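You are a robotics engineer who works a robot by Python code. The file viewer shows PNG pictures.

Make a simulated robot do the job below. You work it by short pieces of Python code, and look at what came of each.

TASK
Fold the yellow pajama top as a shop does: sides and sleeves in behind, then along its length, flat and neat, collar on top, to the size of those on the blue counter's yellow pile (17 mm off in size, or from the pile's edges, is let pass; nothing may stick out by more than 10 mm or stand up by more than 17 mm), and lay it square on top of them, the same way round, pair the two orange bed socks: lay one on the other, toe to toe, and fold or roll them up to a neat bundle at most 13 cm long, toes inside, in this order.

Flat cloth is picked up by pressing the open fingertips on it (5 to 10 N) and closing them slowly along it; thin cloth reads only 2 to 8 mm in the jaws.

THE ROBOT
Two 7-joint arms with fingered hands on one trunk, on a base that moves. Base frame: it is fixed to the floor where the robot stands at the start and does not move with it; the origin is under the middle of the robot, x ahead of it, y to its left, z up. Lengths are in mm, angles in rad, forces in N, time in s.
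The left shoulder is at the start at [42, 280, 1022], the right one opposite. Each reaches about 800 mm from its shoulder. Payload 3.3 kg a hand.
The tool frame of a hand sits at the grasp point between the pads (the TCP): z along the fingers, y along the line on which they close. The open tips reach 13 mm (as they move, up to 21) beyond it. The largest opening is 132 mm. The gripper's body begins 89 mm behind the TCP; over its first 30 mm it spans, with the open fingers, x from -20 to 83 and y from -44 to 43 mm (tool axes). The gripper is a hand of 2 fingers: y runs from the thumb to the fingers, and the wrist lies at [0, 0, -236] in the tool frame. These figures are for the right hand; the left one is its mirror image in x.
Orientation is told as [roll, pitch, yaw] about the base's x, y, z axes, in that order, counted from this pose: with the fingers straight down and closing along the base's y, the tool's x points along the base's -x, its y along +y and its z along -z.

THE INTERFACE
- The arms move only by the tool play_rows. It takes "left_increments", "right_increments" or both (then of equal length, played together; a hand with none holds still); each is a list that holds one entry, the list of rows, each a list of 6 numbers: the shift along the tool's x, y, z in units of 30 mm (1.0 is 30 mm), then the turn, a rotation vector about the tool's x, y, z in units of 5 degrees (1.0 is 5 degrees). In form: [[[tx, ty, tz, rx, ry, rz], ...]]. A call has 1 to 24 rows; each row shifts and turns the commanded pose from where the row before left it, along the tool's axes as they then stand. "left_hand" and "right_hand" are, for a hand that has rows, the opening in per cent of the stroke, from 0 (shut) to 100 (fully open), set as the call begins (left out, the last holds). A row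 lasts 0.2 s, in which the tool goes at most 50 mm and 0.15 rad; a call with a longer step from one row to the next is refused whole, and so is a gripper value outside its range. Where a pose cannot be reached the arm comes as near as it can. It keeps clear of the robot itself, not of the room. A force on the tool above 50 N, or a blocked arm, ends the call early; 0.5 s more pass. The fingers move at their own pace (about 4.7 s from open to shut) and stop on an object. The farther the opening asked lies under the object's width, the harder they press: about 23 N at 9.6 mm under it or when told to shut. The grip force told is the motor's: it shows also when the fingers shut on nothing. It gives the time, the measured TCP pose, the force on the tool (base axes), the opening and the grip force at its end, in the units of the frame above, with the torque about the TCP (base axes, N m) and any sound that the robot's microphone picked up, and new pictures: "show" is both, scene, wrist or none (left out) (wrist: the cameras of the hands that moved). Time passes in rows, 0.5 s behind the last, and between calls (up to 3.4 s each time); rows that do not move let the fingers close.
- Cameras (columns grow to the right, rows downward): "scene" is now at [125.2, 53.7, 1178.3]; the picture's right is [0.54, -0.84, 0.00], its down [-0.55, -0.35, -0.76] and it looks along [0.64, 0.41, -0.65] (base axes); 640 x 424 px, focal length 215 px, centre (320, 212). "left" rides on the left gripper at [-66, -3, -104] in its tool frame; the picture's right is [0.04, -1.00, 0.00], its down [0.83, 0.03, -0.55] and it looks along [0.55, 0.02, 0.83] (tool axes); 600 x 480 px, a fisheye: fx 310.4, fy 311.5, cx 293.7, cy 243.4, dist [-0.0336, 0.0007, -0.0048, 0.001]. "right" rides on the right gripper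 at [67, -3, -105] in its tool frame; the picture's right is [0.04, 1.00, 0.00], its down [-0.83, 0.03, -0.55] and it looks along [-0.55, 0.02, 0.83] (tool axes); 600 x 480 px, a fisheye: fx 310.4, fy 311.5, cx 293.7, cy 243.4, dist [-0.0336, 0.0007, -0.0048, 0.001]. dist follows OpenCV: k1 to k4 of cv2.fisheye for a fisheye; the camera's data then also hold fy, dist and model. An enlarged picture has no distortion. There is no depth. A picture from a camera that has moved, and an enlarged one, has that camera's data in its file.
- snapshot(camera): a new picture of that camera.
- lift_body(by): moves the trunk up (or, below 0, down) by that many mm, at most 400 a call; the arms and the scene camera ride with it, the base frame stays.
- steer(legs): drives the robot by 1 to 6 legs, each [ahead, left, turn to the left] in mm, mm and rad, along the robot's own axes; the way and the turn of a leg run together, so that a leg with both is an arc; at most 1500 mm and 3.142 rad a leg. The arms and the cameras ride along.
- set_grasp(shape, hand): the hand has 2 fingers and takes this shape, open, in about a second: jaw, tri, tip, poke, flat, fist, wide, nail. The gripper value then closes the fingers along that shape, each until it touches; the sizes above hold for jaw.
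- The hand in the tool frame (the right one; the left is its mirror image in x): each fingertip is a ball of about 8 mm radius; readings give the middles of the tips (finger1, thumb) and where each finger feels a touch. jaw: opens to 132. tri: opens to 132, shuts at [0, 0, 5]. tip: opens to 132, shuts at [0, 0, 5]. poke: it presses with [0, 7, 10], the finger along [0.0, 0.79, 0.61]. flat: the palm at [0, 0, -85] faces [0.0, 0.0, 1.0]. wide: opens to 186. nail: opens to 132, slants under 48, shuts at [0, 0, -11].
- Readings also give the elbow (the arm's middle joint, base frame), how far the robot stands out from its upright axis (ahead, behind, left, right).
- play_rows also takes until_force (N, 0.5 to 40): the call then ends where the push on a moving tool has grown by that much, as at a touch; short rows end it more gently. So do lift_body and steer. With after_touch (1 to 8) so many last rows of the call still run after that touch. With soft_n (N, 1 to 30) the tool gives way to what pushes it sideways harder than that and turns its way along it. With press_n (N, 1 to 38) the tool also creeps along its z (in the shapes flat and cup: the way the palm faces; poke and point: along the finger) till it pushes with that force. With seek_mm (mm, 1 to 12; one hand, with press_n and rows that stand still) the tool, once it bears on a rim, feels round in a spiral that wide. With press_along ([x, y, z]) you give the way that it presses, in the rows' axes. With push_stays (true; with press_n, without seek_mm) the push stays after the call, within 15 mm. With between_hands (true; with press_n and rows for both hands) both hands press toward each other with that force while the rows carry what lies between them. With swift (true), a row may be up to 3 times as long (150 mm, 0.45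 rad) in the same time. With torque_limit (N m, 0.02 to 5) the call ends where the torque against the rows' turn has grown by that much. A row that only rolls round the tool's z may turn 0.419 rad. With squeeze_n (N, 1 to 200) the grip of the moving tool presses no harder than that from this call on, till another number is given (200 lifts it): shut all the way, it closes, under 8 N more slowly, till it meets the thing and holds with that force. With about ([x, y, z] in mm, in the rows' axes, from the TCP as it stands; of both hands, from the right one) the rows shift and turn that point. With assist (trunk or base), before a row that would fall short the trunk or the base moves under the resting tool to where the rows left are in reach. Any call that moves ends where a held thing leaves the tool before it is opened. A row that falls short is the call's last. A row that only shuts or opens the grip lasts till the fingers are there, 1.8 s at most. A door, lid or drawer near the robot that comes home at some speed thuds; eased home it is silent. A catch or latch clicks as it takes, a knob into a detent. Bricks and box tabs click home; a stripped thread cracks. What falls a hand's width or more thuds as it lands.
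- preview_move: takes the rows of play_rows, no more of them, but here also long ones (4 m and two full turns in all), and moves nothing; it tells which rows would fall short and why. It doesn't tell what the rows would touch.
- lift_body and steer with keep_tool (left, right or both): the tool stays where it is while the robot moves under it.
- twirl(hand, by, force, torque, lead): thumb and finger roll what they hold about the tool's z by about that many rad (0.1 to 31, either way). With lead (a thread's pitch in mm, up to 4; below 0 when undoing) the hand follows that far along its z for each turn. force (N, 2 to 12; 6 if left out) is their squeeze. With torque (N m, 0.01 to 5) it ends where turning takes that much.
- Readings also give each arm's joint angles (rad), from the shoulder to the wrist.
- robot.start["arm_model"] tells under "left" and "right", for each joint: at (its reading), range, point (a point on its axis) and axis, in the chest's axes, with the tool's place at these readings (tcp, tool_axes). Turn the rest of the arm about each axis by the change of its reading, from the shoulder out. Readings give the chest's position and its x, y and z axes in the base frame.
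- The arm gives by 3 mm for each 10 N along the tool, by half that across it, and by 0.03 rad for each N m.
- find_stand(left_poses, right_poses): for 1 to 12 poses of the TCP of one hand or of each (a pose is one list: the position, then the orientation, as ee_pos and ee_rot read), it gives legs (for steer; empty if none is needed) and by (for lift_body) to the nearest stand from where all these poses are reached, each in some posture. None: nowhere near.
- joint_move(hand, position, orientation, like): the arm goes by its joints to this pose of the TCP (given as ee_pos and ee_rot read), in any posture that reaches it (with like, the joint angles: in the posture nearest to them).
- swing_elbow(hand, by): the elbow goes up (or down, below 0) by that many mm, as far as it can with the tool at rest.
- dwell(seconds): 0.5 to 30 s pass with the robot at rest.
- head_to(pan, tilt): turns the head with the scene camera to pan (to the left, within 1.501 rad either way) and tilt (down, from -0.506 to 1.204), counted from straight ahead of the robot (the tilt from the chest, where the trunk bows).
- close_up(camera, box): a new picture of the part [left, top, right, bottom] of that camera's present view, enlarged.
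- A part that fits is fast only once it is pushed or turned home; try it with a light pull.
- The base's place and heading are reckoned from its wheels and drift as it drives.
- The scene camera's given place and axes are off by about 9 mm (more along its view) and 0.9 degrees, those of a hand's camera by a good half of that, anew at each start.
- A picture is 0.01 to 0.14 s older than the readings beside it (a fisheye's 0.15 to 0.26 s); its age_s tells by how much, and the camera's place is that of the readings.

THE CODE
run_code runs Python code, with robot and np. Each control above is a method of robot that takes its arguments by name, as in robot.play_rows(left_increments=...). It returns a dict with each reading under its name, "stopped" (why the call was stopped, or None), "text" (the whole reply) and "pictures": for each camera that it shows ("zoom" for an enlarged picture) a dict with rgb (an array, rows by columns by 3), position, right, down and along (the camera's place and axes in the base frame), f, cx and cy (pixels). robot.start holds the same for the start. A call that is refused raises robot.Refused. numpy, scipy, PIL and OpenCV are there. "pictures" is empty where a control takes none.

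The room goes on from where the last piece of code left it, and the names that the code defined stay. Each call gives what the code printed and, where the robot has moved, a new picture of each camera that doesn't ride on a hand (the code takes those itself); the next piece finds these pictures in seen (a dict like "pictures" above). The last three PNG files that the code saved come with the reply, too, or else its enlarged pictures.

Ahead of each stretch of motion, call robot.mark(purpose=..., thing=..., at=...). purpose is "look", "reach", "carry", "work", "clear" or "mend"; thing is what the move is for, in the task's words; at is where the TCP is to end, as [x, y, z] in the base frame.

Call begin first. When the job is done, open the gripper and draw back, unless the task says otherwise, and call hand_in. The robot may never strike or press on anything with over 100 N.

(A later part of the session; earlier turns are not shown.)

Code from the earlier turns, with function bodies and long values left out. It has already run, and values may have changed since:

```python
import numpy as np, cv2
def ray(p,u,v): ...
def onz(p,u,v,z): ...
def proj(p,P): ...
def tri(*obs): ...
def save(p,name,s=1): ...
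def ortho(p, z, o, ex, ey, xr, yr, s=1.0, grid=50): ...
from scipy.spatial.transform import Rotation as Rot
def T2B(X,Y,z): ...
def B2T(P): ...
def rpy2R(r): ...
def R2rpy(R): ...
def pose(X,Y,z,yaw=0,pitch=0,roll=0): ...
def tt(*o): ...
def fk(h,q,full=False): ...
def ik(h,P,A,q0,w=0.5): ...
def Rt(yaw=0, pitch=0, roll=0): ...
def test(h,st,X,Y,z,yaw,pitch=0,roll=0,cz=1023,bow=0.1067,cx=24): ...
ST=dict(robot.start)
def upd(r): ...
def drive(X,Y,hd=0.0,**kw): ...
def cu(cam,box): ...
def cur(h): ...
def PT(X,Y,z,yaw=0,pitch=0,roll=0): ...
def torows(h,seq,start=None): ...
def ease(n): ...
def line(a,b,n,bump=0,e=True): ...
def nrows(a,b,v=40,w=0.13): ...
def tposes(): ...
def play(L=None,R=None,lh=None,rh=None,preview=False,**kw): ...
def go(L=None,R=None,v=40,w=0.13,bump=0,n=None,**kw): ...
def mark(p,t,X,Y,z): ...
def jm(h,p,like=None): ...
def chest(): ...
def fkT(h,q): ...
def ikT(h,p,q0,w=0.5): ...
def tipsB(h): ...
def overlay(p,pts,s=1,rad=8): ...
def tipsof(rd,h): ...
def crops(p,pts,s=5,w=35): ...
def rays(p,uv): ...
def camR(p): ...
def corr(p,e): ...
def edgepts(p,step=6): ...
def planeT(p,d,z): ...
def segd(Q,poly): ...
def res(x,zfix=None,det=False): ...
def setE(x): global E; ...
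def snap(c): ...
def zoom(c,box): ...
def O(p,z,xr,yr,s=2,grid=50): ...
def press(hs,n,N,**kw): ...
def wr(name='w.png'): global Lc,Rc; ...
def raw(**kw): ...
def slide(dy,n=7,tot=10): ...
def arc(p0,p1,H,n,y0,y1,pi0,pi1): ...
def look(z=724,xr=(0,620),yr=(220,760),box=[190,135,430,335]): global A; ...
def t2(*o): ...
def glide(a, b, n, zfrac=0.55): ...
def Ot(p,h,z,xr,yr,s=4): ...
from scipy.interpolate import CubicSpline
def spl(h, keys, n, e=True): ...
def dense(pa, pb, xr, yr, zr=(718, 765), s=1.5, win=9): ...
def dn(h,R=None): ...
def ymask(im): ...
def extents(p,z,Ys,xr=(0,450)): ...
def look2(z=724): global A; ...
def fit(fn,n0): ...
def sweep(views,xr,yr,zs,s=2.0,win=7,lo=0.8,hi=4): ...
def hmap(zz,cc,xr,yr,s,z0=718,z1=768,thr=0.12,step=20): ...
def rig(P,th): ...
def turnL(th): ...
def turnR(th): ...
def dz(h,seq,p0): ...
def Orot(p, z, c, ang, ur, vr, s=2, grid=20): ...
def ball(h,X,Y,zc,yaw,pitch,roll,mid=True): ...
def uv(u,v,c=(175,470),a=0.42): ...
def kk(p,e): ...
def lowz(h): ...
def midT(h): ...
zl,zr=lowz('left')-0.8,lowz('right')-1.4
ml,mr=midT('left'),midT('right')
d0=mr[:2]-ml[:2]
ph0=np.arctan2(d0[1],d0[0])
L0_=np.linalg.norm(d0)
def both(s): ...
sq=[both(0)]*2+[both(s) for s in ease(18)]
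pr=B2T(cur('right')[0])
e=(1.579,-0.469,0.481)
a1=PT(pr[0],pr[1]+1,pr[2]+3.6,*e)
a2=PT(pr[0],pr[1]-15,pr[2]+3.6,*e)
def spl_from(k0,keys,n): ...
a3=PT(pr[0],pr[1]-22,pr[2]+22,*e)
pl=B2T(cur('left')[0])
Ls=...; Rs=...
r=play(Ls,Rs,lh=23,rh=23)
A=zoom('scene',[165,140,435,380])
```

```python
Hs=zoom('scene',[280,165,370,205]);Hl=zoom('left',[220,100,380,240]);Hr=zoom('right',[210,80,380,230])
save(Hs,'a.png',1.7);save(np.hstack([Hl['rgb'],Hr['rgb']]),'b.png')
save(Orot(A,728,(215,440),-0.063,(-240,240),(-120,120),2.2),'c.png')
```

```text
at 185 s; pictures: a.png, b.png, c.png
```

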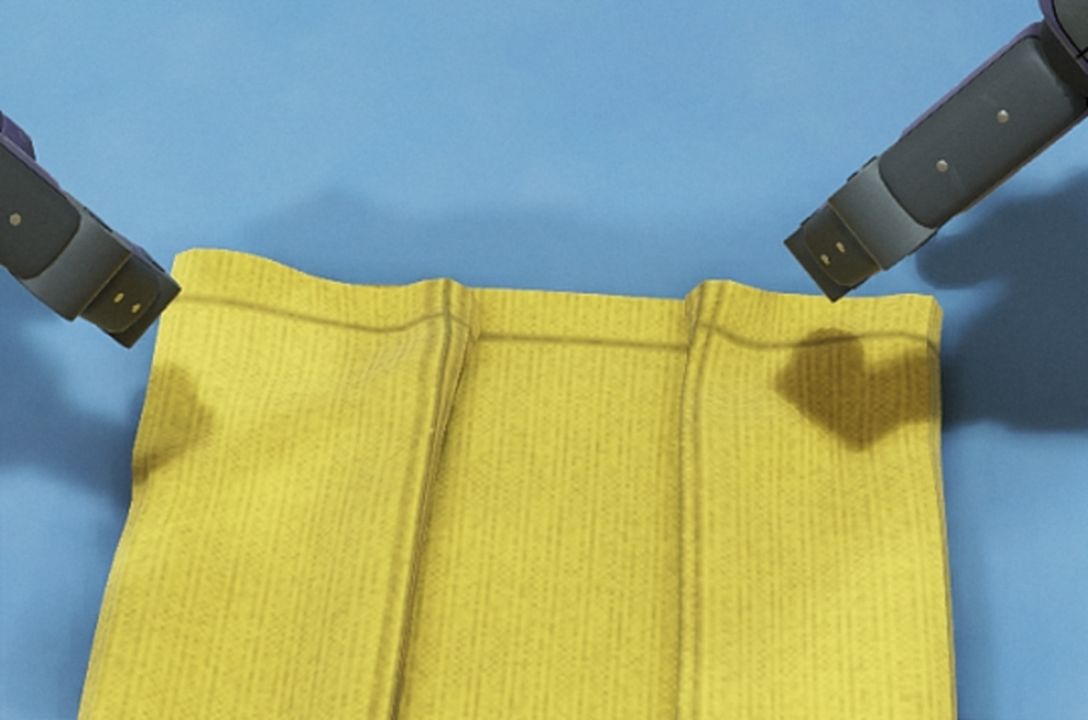

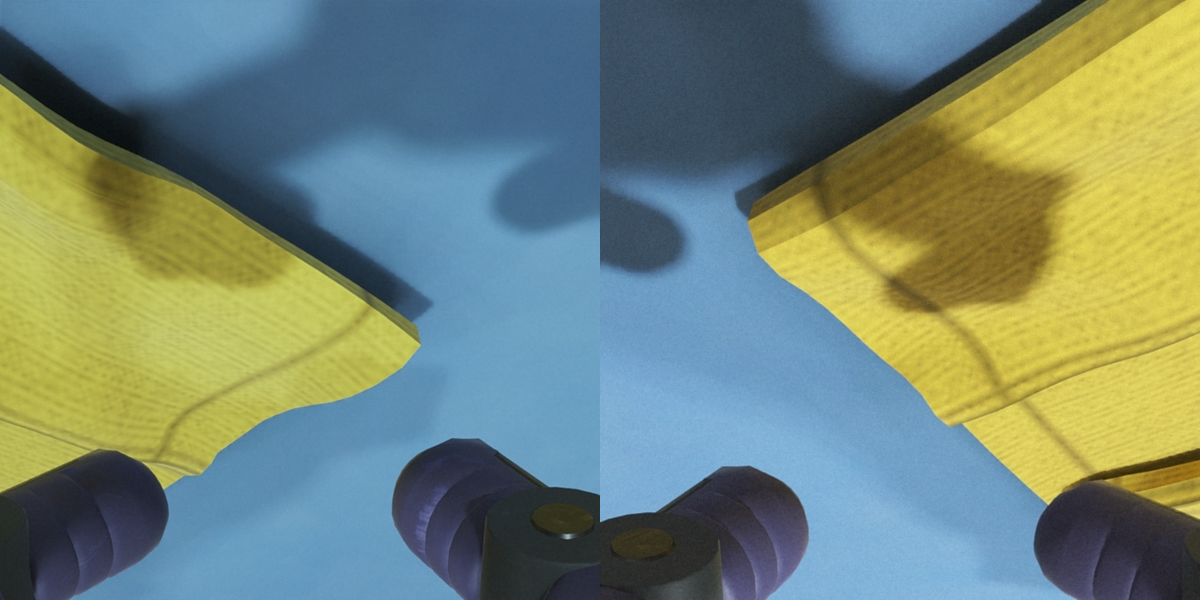

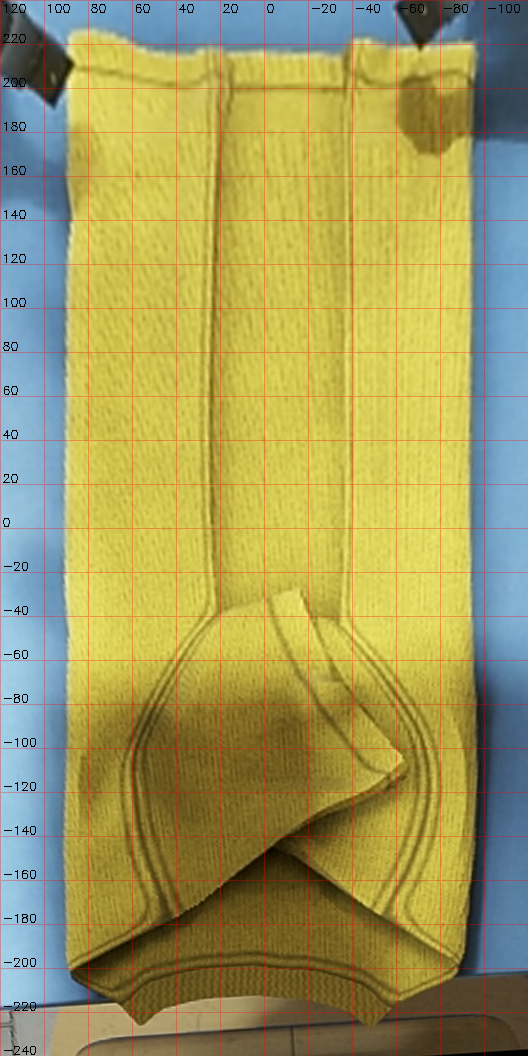

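```python
print(t2((Hs,1.7,177,254),(Hl,1,420,343)),t2((Hs,1.7,941,305),(Hr,1,149,222)),t2((Hs,1.7,445,279),(Hl,1,203,472)),t2((Hs,1.7,712,280),(Hr,1,345,424)))
SA=-0.063
def SU(u,v): return uv(u,v,(215,440),SA)
def leanR(yaw,ang,direction):
    # hand leans by ang toward the table direction 'direction'; returns (yaw,pitch,roll)
    ax=np.array([-np.sin(direction),np.cos(direction),0]);R=Rot.from_rotvec(ax*ang).as_matrix()@Rot.from_euler('z',yaw).as_matrix()
    e=Rot.from_matrix(R).as_euler('zxy');y=e[0]+2*np.pi*np.round((yaw-e[0])/(2*np.pi));return (float(y),float(e[2]),float(e[1]))
oL=leanR(2.356+SA,0.55,2.356+SA);oR=leanR(0.785+SA,0.55,-2.356+SA);print(oL,oR,Rt(*oL)[:,1],Rt(*oR)[:,1])
print(SU(223,89),SU(223,-94))
gl=ball('left',*SU(223-7-16.5,89-8-16.5),733,*oL);gr=ball('right',*SU(223-7-16.5,-94+8+16.5),733,*oR)
r=play(line(cur('left'),gl,4),line(cur('right'),gr,4),preview=True)
```

```text
(array([440.5, 513.2, 730.4]), array([0., 0.])) (array([423.1, 329.8, 729.2]), array([0.5, 0.5])) (array([432.4, 448.2, 730. ]), array([0.2, 0.2])) (array([423.7, 385. , 737.9]), array([0.3, 0.3]))
(2.3726047840478297, -0.38505576713242384, -0.4030206881496903) (0.6439581136060017, -0.43104491544222356, 0.352952273990478) [-7.50350837e-01 -6.61039804e-01 -5.96552901e-17] [-6.60952523e-01  7.50427655e-01  3.09772444e-04]
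(np.float64(443.16089455738665), np.float64(514.7837294788986)) (np.float64(431.63951947756397), np.float64(332.1467728784613))
every row is in reach
left fingertips at the last pose, as now bent (base frame): [[635.0, 611.0, 734.0], [658.0, 652.0, 735.0]]
right fingertips at the last pose, as now bent (base frame): [[663.0, 513.0, 734.0], [704.0, 490.0, 734.0]]
at 185 s; pictures: scene
```

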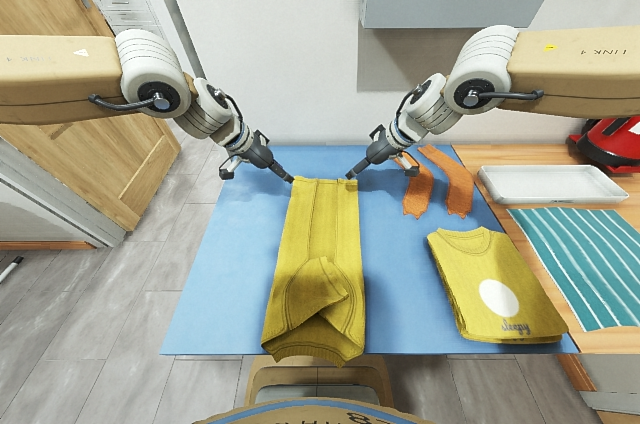

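```python
import inspect
tposes()
wr()
a=Ot(Lc,'left',727,(340,480),(440,580));b=Ot(Rc,'right',727,(340,480),(280,420))
save(np.hstack([a,b]),'o2.png')
A=zoom('scene',[165,135,435,350]);save(O(A,724,(-20,520),(260,640),1.9,20),'o1.png')
print(B2T(gl[0]),B2T(gr[0]),SU(199.5,64.5),SU(199.5,-69.5))
```

```text
left T [385.  530.6 795.1] yaw,roll,pitch [ 2.33  -0.393 -0.39 ] F [-0.3, 0.4, -0.1] open 29.4 grip 0.0 tips [[0.5, 23.2, 6.6], [0.6, -23.8, 5.5]] q [1.957, 0.346, -1.918, 1.464, -0.824, 0.106, 0.319]
right T [394.7 344.6 794.8] yaw,roll,pitch [ 0.756  0.389 -0.386] F [0.0, -0.9, -0.3] open 31.2 grip 0.2 tips [[0.2, 22.7, 5.2], [0.5, -23.7, 4.7]] q [1.986, 0.361, -1.988, 1.438, -0.773, 0.161, 0.36]
t 184.9 stopped None base [-1.71548e+02  4.45481e+02  3.40000e-01] chest [-145.  446. 1024.]
[415.53959827 494.33817616 738.36531823] [407.68137686 356.93901376 737.53063311] (np.float64(418.1650357072996), np.float64(491.81185449346214)) (np.float64(409.7286189821835), np.float64(358.0776895510654))
at 185 s; pictures: w.png, o2.png, o1.png
```

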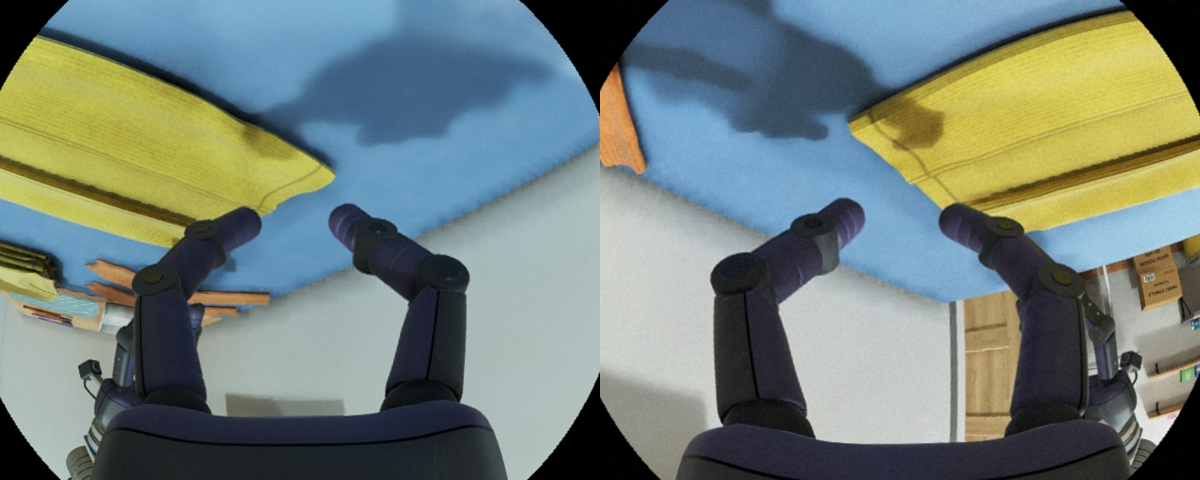

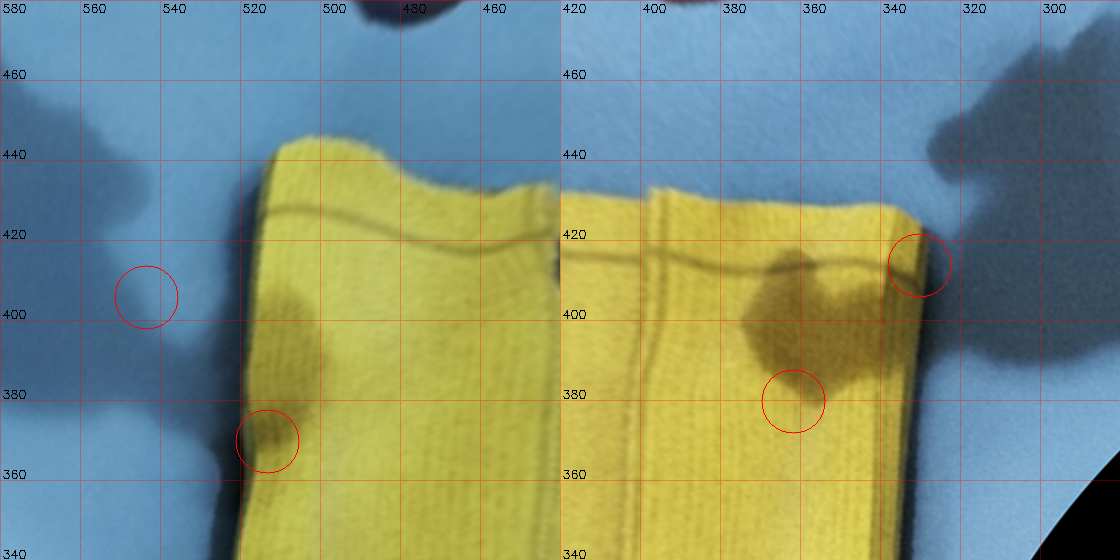

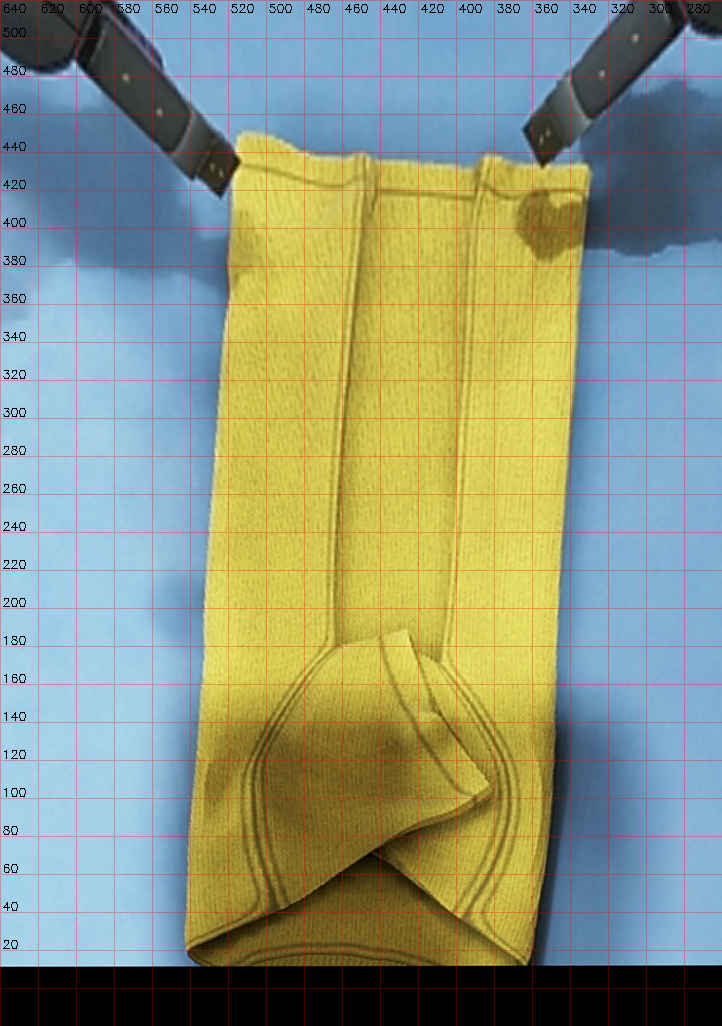

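```python
gl=ball('left',417.5,490,733,*oL);gr=ball('right',402.5,355.5,733,*oR)
for h,g in(('left',gl),('right',gr)):
    print(h,[B2T(g[0]+g[1]@np.array(t)).round(1) for t in ST[h+'_fingertips']])
mark('reach','hem corners of the yellow pajama top',*B2T(gl[0]))
Ls,Rs=glide(cur('left'),gl,7,0.3),glide(cur('right'),gr,7,0.3)
play(Ls,Rs)
wr()
a=Ot(Lc,'left',727,(340,480),(440,580));b=Ot(Rc,'right',727,(340,480),(280,420))
save(np.hstack([a,b]),'o2.png')
print([B2T(t).round(1) for h in('left','right') for t in tipsB(h)])
```

```text
left [array([400. , 474.3, 733. ]), array([435. , 505.7, 734. ])]
right [array([387.4, 373.1, 733. ]), array([417.6, 337.9, 733.3])]
left T [415.1 492.7 738.7] yaw,roll,pitch [ 2.373 -0.402 -0.383] F [-0.5, 0.4, 0.5] open 29.7 grip 0.1 tips [[0.5, 23.2, 6.6], [0.0, -23.1, 4.3]] q [1.813, 0.155, -1.983, 1.162, -0.714, 0.145, 0.291]
right T [401.1 353.9 737.7] yaw,roll,pitch [ 0.647  0.355 -0.434] F [-0.3, -0.3, 1.0] open 31.2 grip 0.0 tips [[0.2, 22.7, 5.2], [0.5, -23.7, 4.7]] q [1.848, 0.316, -1.995, 1.407, -0.717, -0.003, 0.428]
t 186.7 stopped None base [-1.71548e+02  4.45481e+02  3.40000e-01] chest [-145.  446. 1024.]
["left joints allow a turn about the tool's z of: [3.665, -4.363]", "right joints allow a turn about the tool's z of: [3.316, -3.665]"]
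[array([400.2, 474.4, 733.4]), array([433.8, 506.3, 735. ]), array([387.9, 372.6, 733.1]), array([418.3, 337.5, 733.5])]
at 187 s; pictures: scene, w.png, o2.png
```

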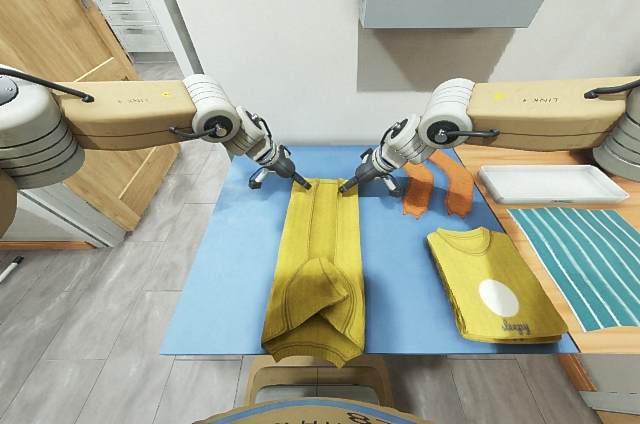

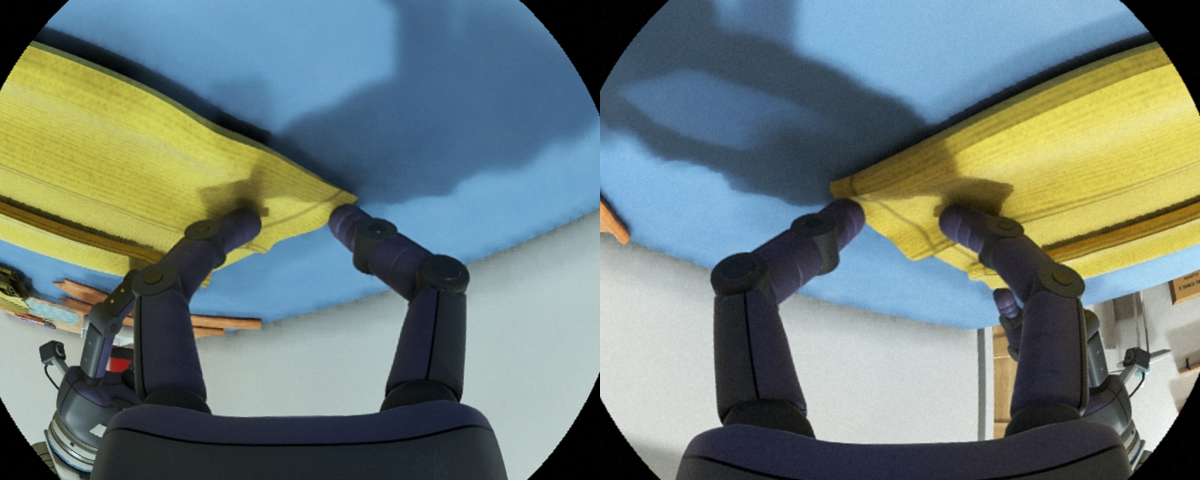

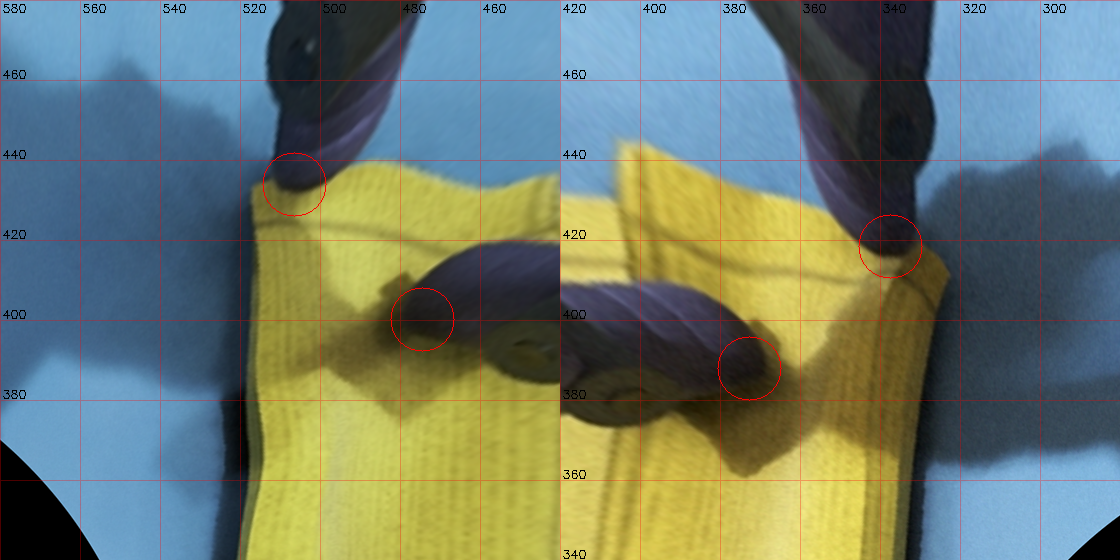

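```python
zl=zoom('left',[200,110,400,290]);zr=zoom('right',[190,110,410,308])
save(np.hstack([cv2.resize(zl['rgb'],(700,630)),cv2.resize(zr['rgb'],(700,630))]),'z.png')
A=zoom('scene',[270,160,380,230]);save(A,'z2.png',1.5)
```

```text
at 187 s; pictures: z.png, z2.png
```

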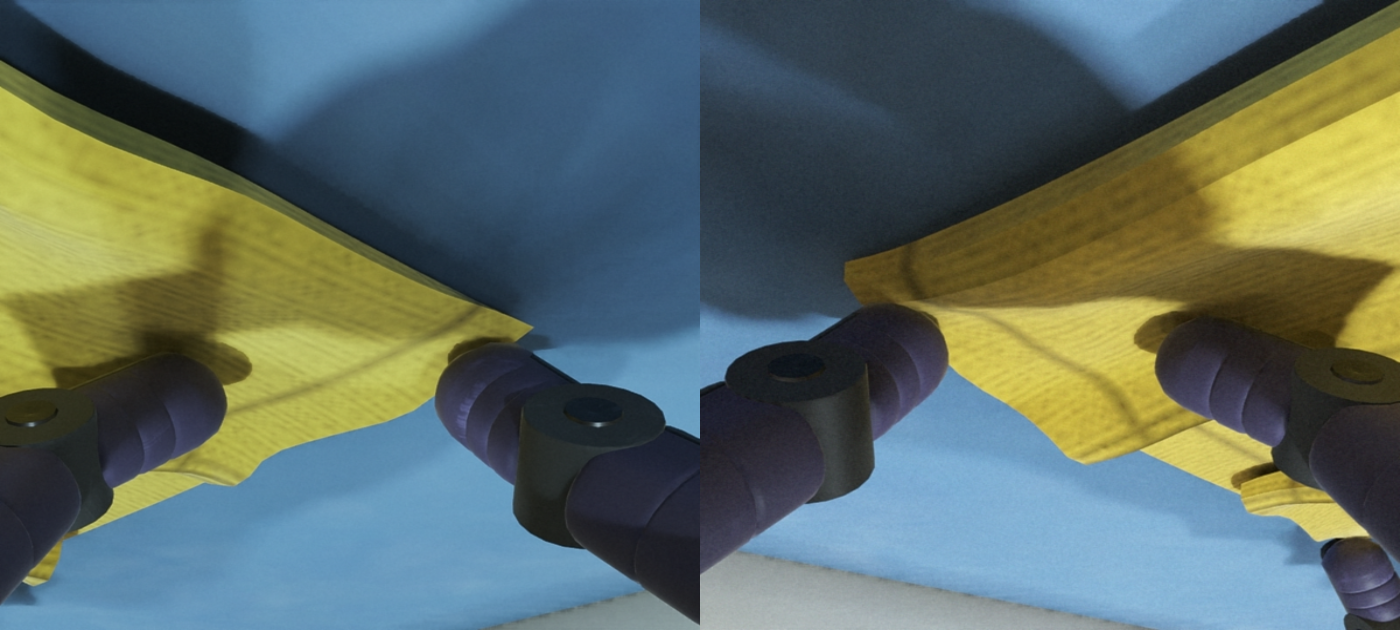

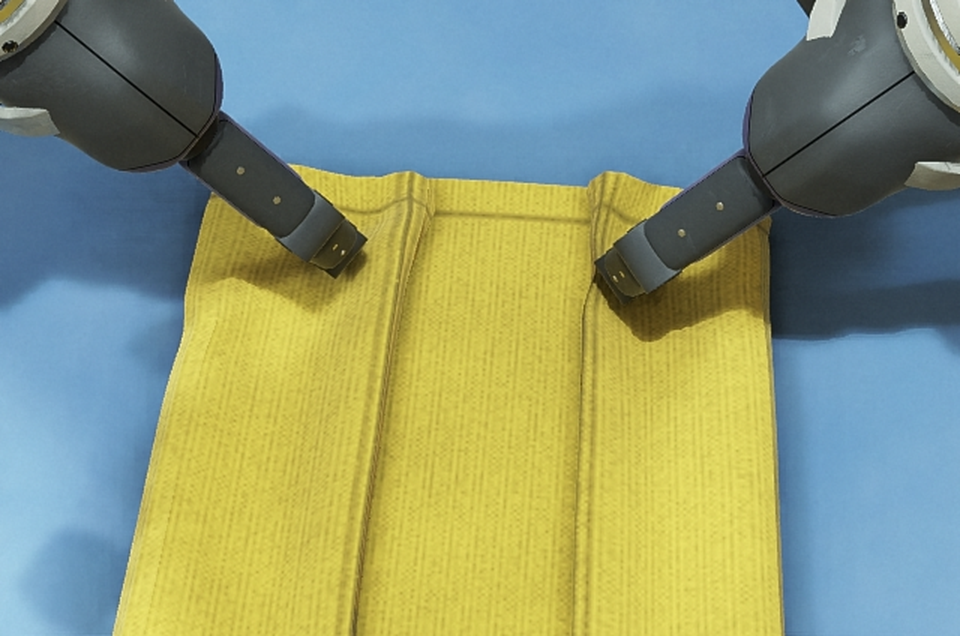

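```python
mark('reach','hem corners of the yellow pajama top',*B2T(gl[0]))
print(dn('left'),dn('right'))
r=press(['left','right'],5,5.0)
print([B2T(t).round(1) for h in('left','right') for t in tipsB(h)])
print(ST['left_touch'] if 'left_touch' in ST else [k for k in ST.keys()])
zl=zoom('left',[200,110,400,290]);zr=zoom('right',[190,110,410,308])
save(np.hstack([cv2.resize(zl['rgb'],(700,630)),cv2.resize(zr['rgb'],(700,630))]),'z.png')
```

```text
[-0.5209811356491301, -0.001707135243453256, 0.8535664836361627] [0.525242446569713, 0.0017019041181313699, 0.8509509244626479]
left T [416.  491.5 736.5] yaw,roll,pitch [ 2.374 -0.404 -0.384] F [-1.3, 0.2, 3.5] open 30.3 grip 0.1 tips [[-0.8, 23.0, 5.4], [0.0, -23.1, 4.3]] q [1.805, 0.148, -1.984, 1.145, -0.709, 0.15, 0.284]
right T [402.1 355.1 736.6] yaw,roll,pitch [ 0.645  0.358 -0.434] F [-0.7, -0.9, 3.7] open 30.0 grip 0.0 tips [[0.2, 22.7, 5.2], [0.5, -23.7, 4.7]] q [1.841, 0.309, -1.995, 1.393, -0.714, 0.002, 0.422]
t 188.2 stopped None base [-1.71548e+02  4.45481e+02  3.40000e-01] chest [-146.  446. 1024.]
["left joints allow a turn about the tool's z of: [3.665, -4.363]", "right joints allow a turn about the tool's z of: [3.316, -3.665]"]
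[array([400.2, 474.7, 731.5]), array([434.8, 505.1, 732.8]), array([389. , 373.8, 732.1]), array([419.4, 338.7, 732.3])]
[[-5.9, 9.0, 14.9], [-5.2, -12.8, 15.0]]
at 188 s; pictures: scene, z.png
```

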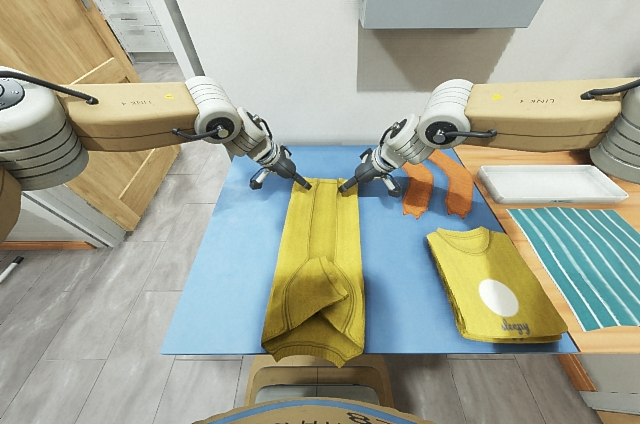

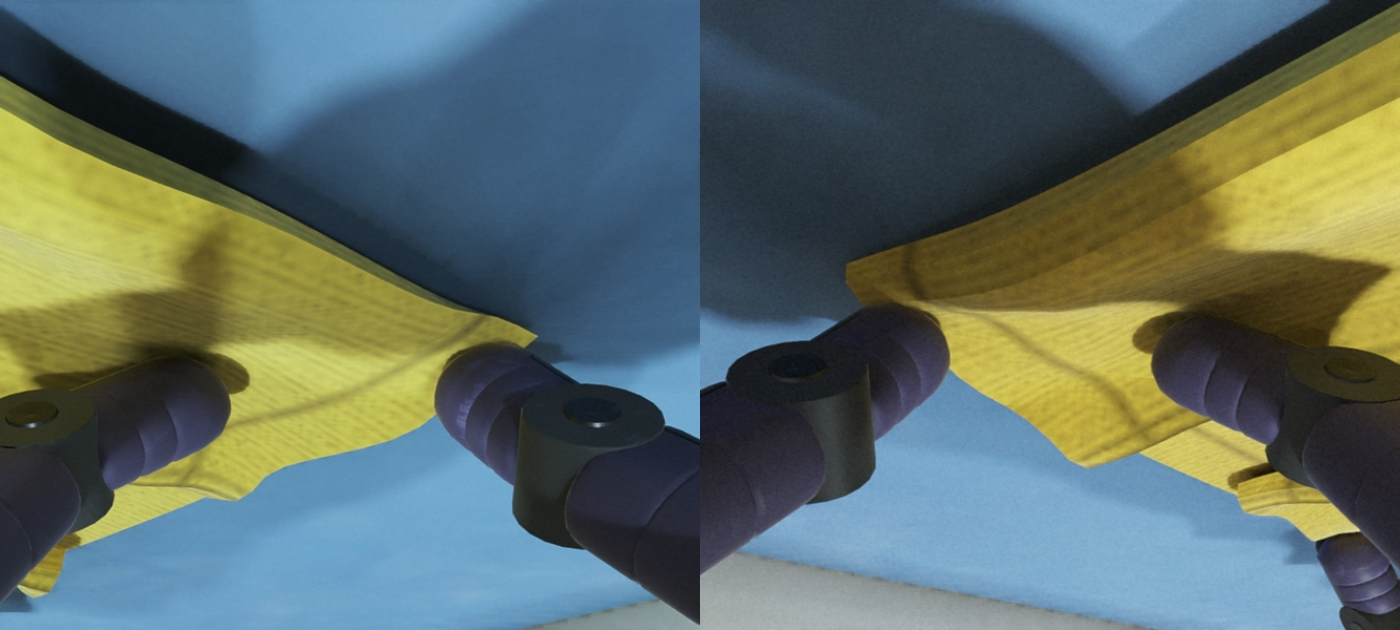

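```python
r=raw(left_increments=slide(13,5,9),right_increments=slide(13,5,9),left_hand=0.,right_hand=0.,press_n=5.5)
print([B2T(t).round(1) for h in('left','right') for t in tipsB(h)])
zl=zoom('left',[200,110,400,290]);zr=zoom('right',[190,110,410,308])
save(np.hstack([cv2.resize(zl['rgb'],(700,630)),cv2.resize(zr['rgb'],(700,630))]),'z.png')
A=zoom('scene',[270,160,380,230]);save(A,'z2.png',1.5)
```

```text
left T [407.6 482.2 736.4] yaw,roll,pitch [ 2.374 -0.404 -0.385] F [-0.7, 0.2, 6.4] open 0.0 grip 23.1 tips [[0.3, 8.9, 5.6], [0.8, -6.7, 4.4]] q [1.805, 0.143, -1.97, 1.185, -0.717, 0.113, 0.311]
right T [394.3 365.4 736.4] yaw,roll,pitch [ 0.644  0.358 -0.437] F [0.0, -0.6, 5.1] open 0.0 grip 22.5 tips [[-0.5, 9.4, 4.6], [-0.2, -7.3, 5.5]] q [1.84, 0.297, -1.984, 1.424, -0.724, -0.031, 0.452]
t 190.2 stopped None base [-1.71548e+02  4.45481e+02  3.40000e-01] chest [-146.  446. 1024.]
[]
[array([403. , 473.9, 731.8]), array([414.5, 484.4, 733.1]), array([390.2, 374.3, 732.8]), array([401.4, 361.9, 731.8])]
at 190 s; pictures: scene, z.png, z2.png
```

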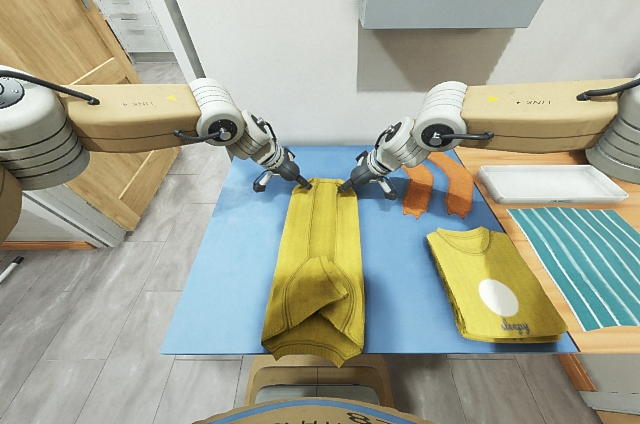

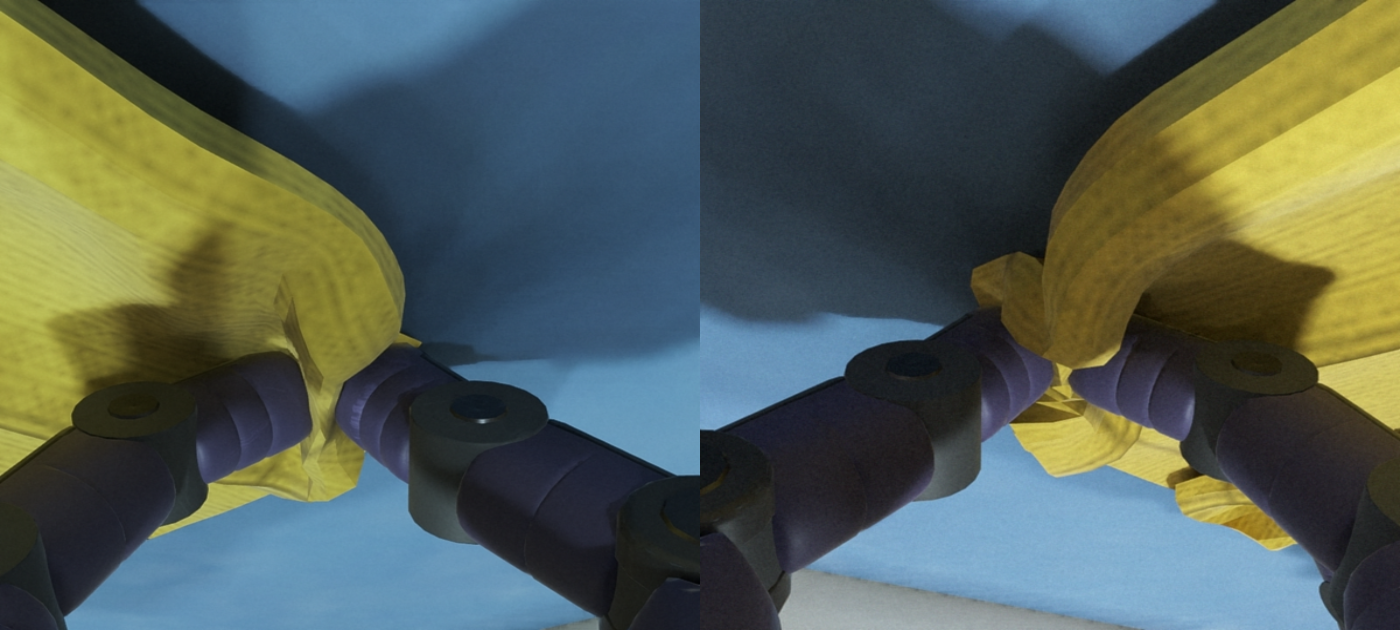

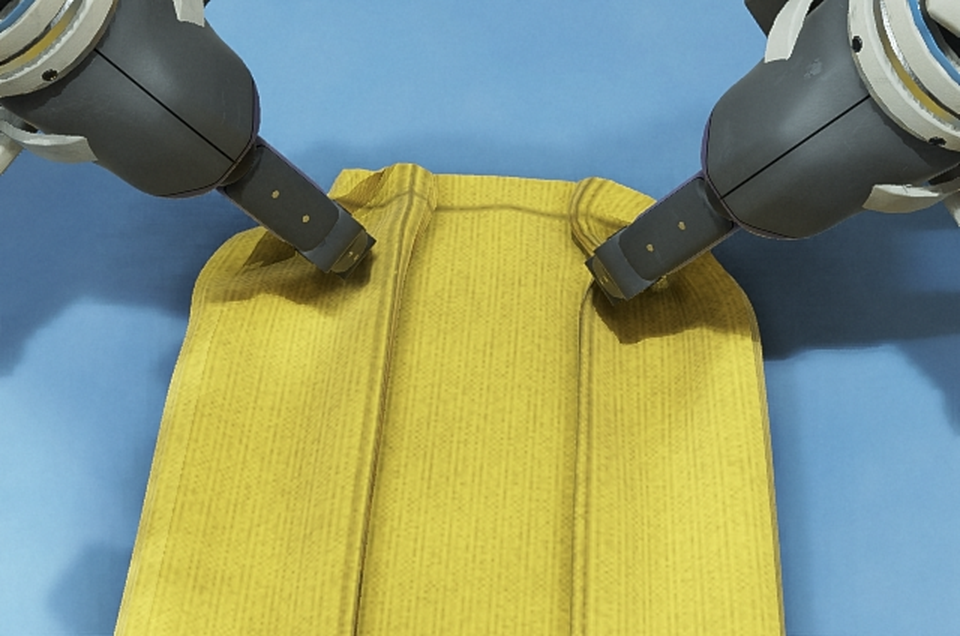

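```python
eR=leanR(2.356+SA,0.6,-2.356+SA);eL=leanR(0.785+SA,0.6,2.356+SA)
aR=leanR(1.571+SA-0.15,0.58,-2.1+SA);aL=leanR(1.571+SA+0.15,0.58,2.1+SA)
print(eR,eL,aR,aL)
def toSU(X,Y):
    d=np.array([X-215,Y-440]);return round(d[0]*np.cos(SA)+d[1]*np.sin(SA),1),round(-d[0]*np.sin(SA)+d[1]*np.cos(SA),1)
for h in('left','right'):print(h,toSU(*midT(h)[:2]),toSU(*B2T(cur(h)[0])[:2]))
for b in(-341,-361):
  print(b,test('left',(b,457),*SU(-172,57),752,*eL),test('right',(b,457),*SU(-172,-66),752,*eR))
kL=[(*SU(181,55.5),760,2.33,-0.385,-0.41),(*SU(148,57),808,2.05,-0.36,-0.45),(*SU(97,58),842,*aL)]
kR=[(*SU(176,-64.5),760,0.69,-0.43,0.365),(*SU(144,-66),808,0.97,-0.39,0.43),(*SU(94,-67),842,*aR)]
Ls,Rs=fit(lambda n:(spl('left',kL,n),spl('right',kR,n)),11);print(len(Ls))
play(Ls,Rs,preview=True)
```

```text
(2.199463333301065, -0.47412538015497663, 0.382688590520357) (0.8177905495369815, -0.42471652906071933, -0.4375040792650715) (1.2728571279054297, -0.3506003564509051, 0.4720380215293316) (1.7333767599937757, -0.28640067854839, -0.5115615209728099)
left (np.float64(190.9), np.float64(51.2)) (np.float64(189.5), np.float64(54.2))
right (np.float64(185.0), np.float64(-60.3)) (np.float64(183.6), np.float64(-63.2))
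-341 (array([ 1.58,  0.44, -1.49,  2.2 , -1.24, -0.51, -0.79]), np.float64(0.0)) (array([ 1.6 ,  0.42, -1.51,  2.29, -1.36, -0.57, -0.52]), np.float64(0.0))
-361 (array([ 1.58,  0.45, -1.5 ,  2.11, -1.18, -0.47, -0.89]), np.float64(0.0)) (array([ 1.59,  0.45, -1.5 ,  2.2 , -1.3 , -0.54, -0.64]), np.float64(0.0))
11
every row is in reach
left fingertips at the last pose, as now bent (base frame): [[544.0, 590.0, 834.0], [557.0, 598.0, 837.0]]
right fingertips at the last pose, as now bent (base frame): [[573.0, 478.0, 834.0], [588.0, 479.0, 837.0]]
at 190 s; pictures: scene
```

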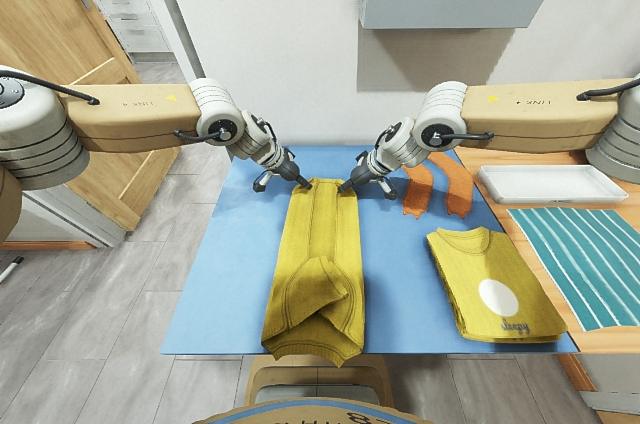

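```python
mark('work','yellow pajama top: fold the hem up to the collar',*SU(-172,57),752)
play(Ls[:5],Rs[:5])
wr()
A=zoom('scene',[250,140,400,240]);save(A,'z2.png',1.5)
```

```text
left T [391.1 485.1 772.2] yaw,roll,pitch [ 2.262 -0.414 -0.382] F [-0.1, 0.2, -0.1] open 0.0 grip 23.0 tips [[0.3, 8.9, 5.6], [0.8, -6.7, 4.4]] q [1.897, 0.206, -1.946, 1.335, -0.759, 0.108, 0.274]
right T [379.2 364.5 772.4] yaw,roll,pitch [ 0.765  0.378 -0.411] F [-0.3, -0.2, 0.1] open 0.0 grip 23.0 tips [[-0.5, 9.4, 4.6], [-0.2, -7.3, 5.5]] q [1.93, 0.342, -1.958, 1.522, -0.775, 0.017, 0.396]
t 191.7 stopped None base [-1.71548e+02  4.45481e+02  3.40000e-01] chest [-146.  446. 1024.]
["left joints allow a turn about the tool's z of: [3.665, -3.316]", "right joints allow a turn about the tool's z of: [2.967, -3.665]"]
at 192 s; pictures: scene, w.png, z2.png
```

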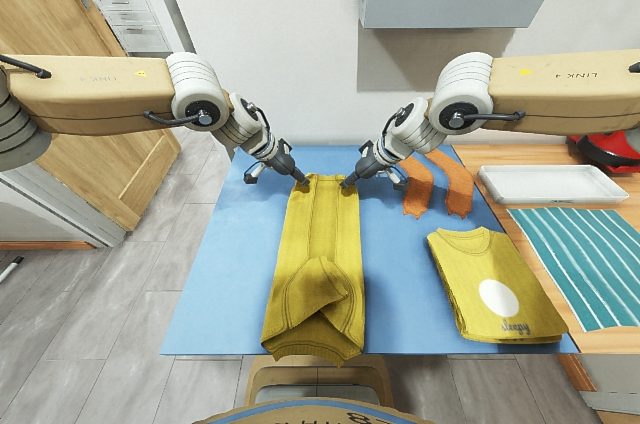

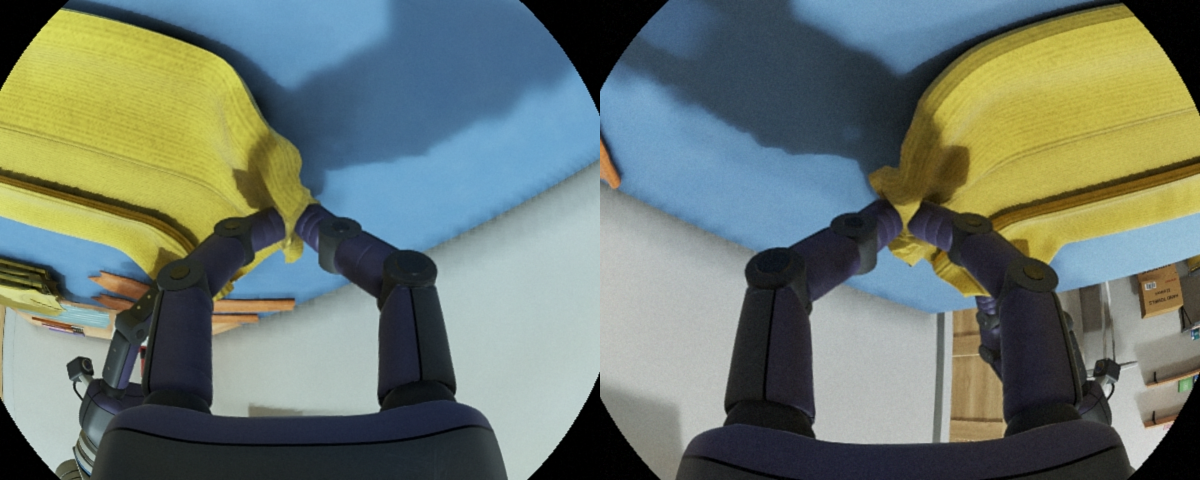

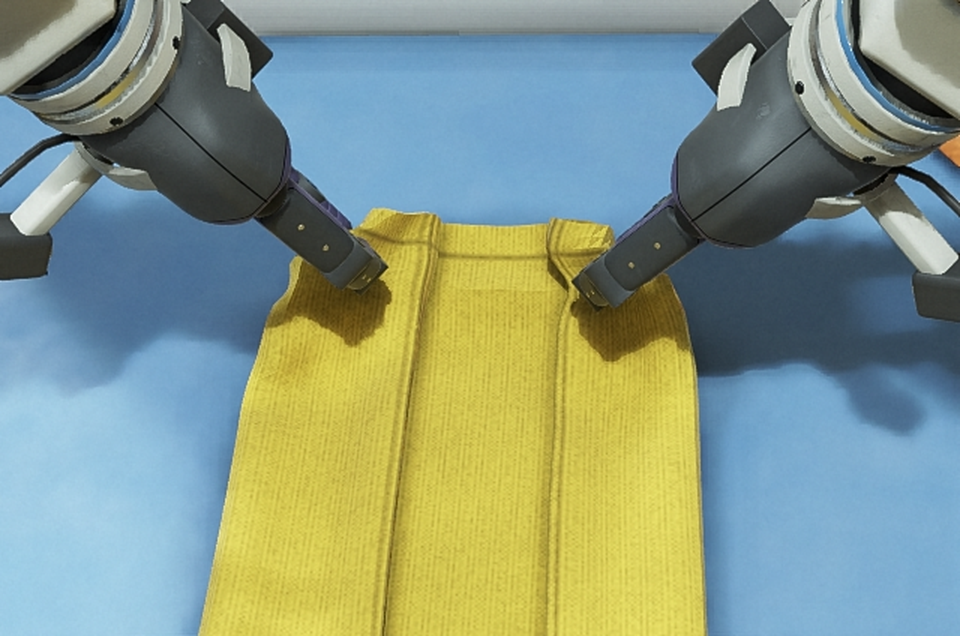

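```python
play(Ls[5:],Rs[5:])
wr()
A=zoom('scene',[210,130,430,380]);save(A,'z2.png',1.3)
```

```text
left T [315.  492.4 841.8] yaw,roll,pitch [ 1.734 -0.513 -0.288] F [0.0, 0.1, -0.1] open 0.0 grip 23.2 tips [[0.3, 8.9, 5.6], [0.8, -6.7, 4.4]] q [2.112, 0.391, -1.936, 1.716, -0.74, 0.204, -0.021]
right T [303.7 367.3 841.1] yaw,roll,pitch [ 1.266  0.474 -0.36 ] F [-0.2, -0.1, -0.2] open 0.0 grip 22.9 tips [[-0.5, 9.4, 4.6], [-0.2, -7.3, 5.5]] q [2.147, 0.497, -1.943, 1.885, -0.771, 0.086, 0.122]
t 193.3 stopped None base [-1.71548e+02  4.45481e+02  3.40000e-01] chest [-146.  446. 1023.]
["left joints allow a turn about the tool's z of: [3.142, -3.316]", "right joints allow a turn about the tool's z of: [2.967, -3.316]"]
at 194 s; pictures: scene, w.png, z2.png
```

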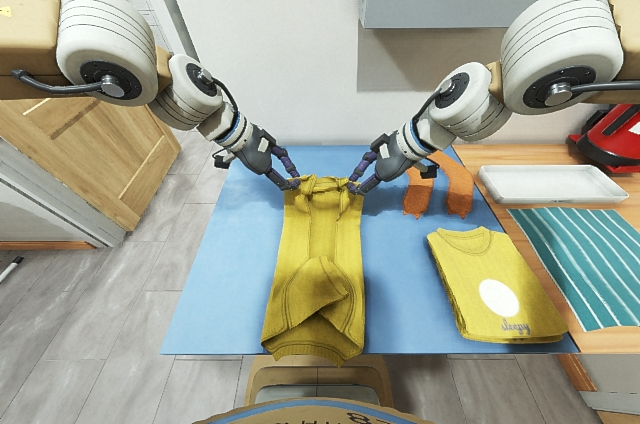

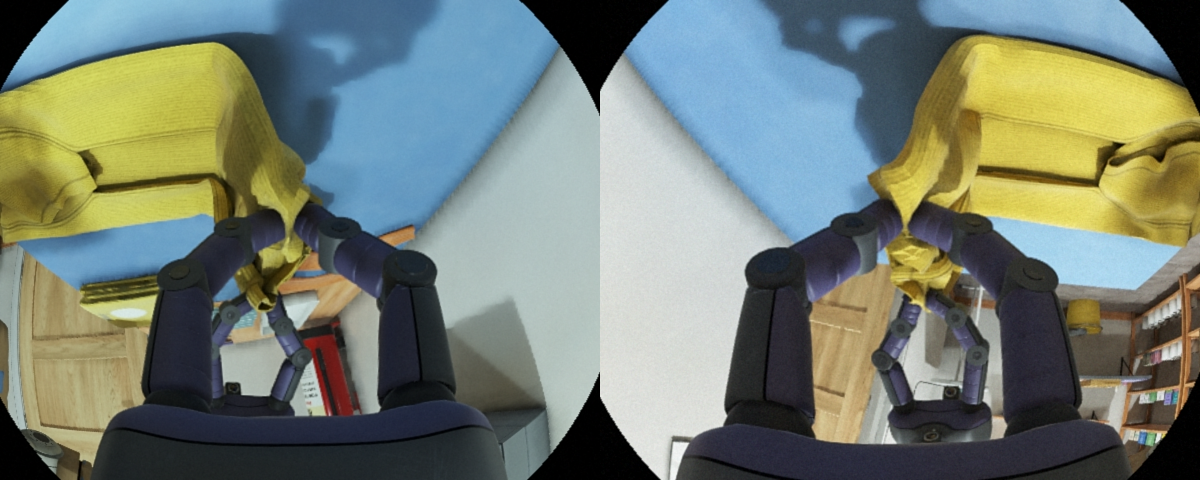

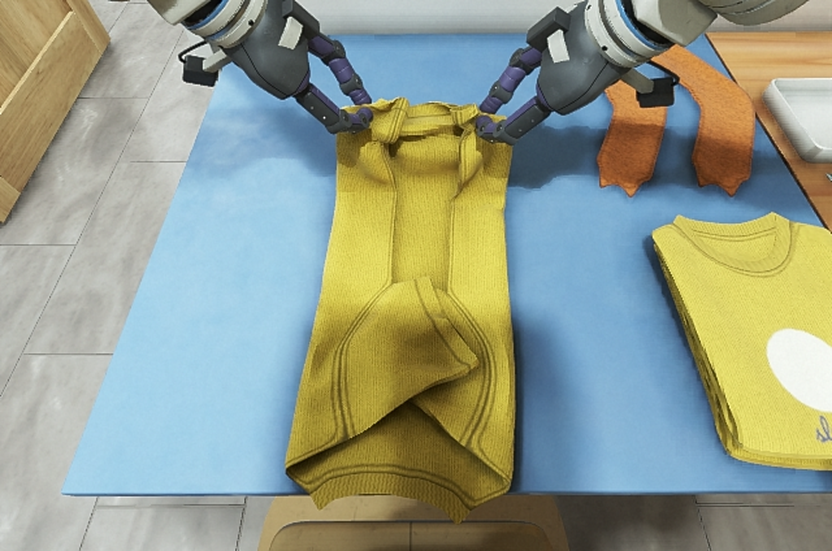

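```python
r=drive(-171.5-165,445.5+10.4);tposes()
wr()
A=zoom('scene',[230,130,410,300]);save(A,'z2.png',1.3)
```

```text
left T [149.4 501.5 842.3] yaw,roll,pitch [ 1.732 -0.514 -0.287] F [-0.5, 0.0, 0.0] open 0.0 grip 23.0 tips [[0.3, 8.9, 5.6], [0.8, -6.7, 4.4]] q [2.114, 0.393, -1.934, 1.717, -0.742, 0.204, -0.017]
right T [138.4 376.6 841.4] yaw,roll,pitch [ 1.265  0.466 -0.358] F [-0.3, -0.5, -0.2] open 0.0 grip 22.4 tips [[-0.5, 9.4, 4.6], [-0.2, -7.3, 5.5]] q [2.15, 0.49, -1.943, 1.881, -0.778, 0.091, 0.127]
t 195.3 stopped None base [-3.37715e+02  4.55701e+02  3.37000e-01] chest [-311.  456. 1023.]
at 196 s; pictures: scene, w.png, z2.png
```

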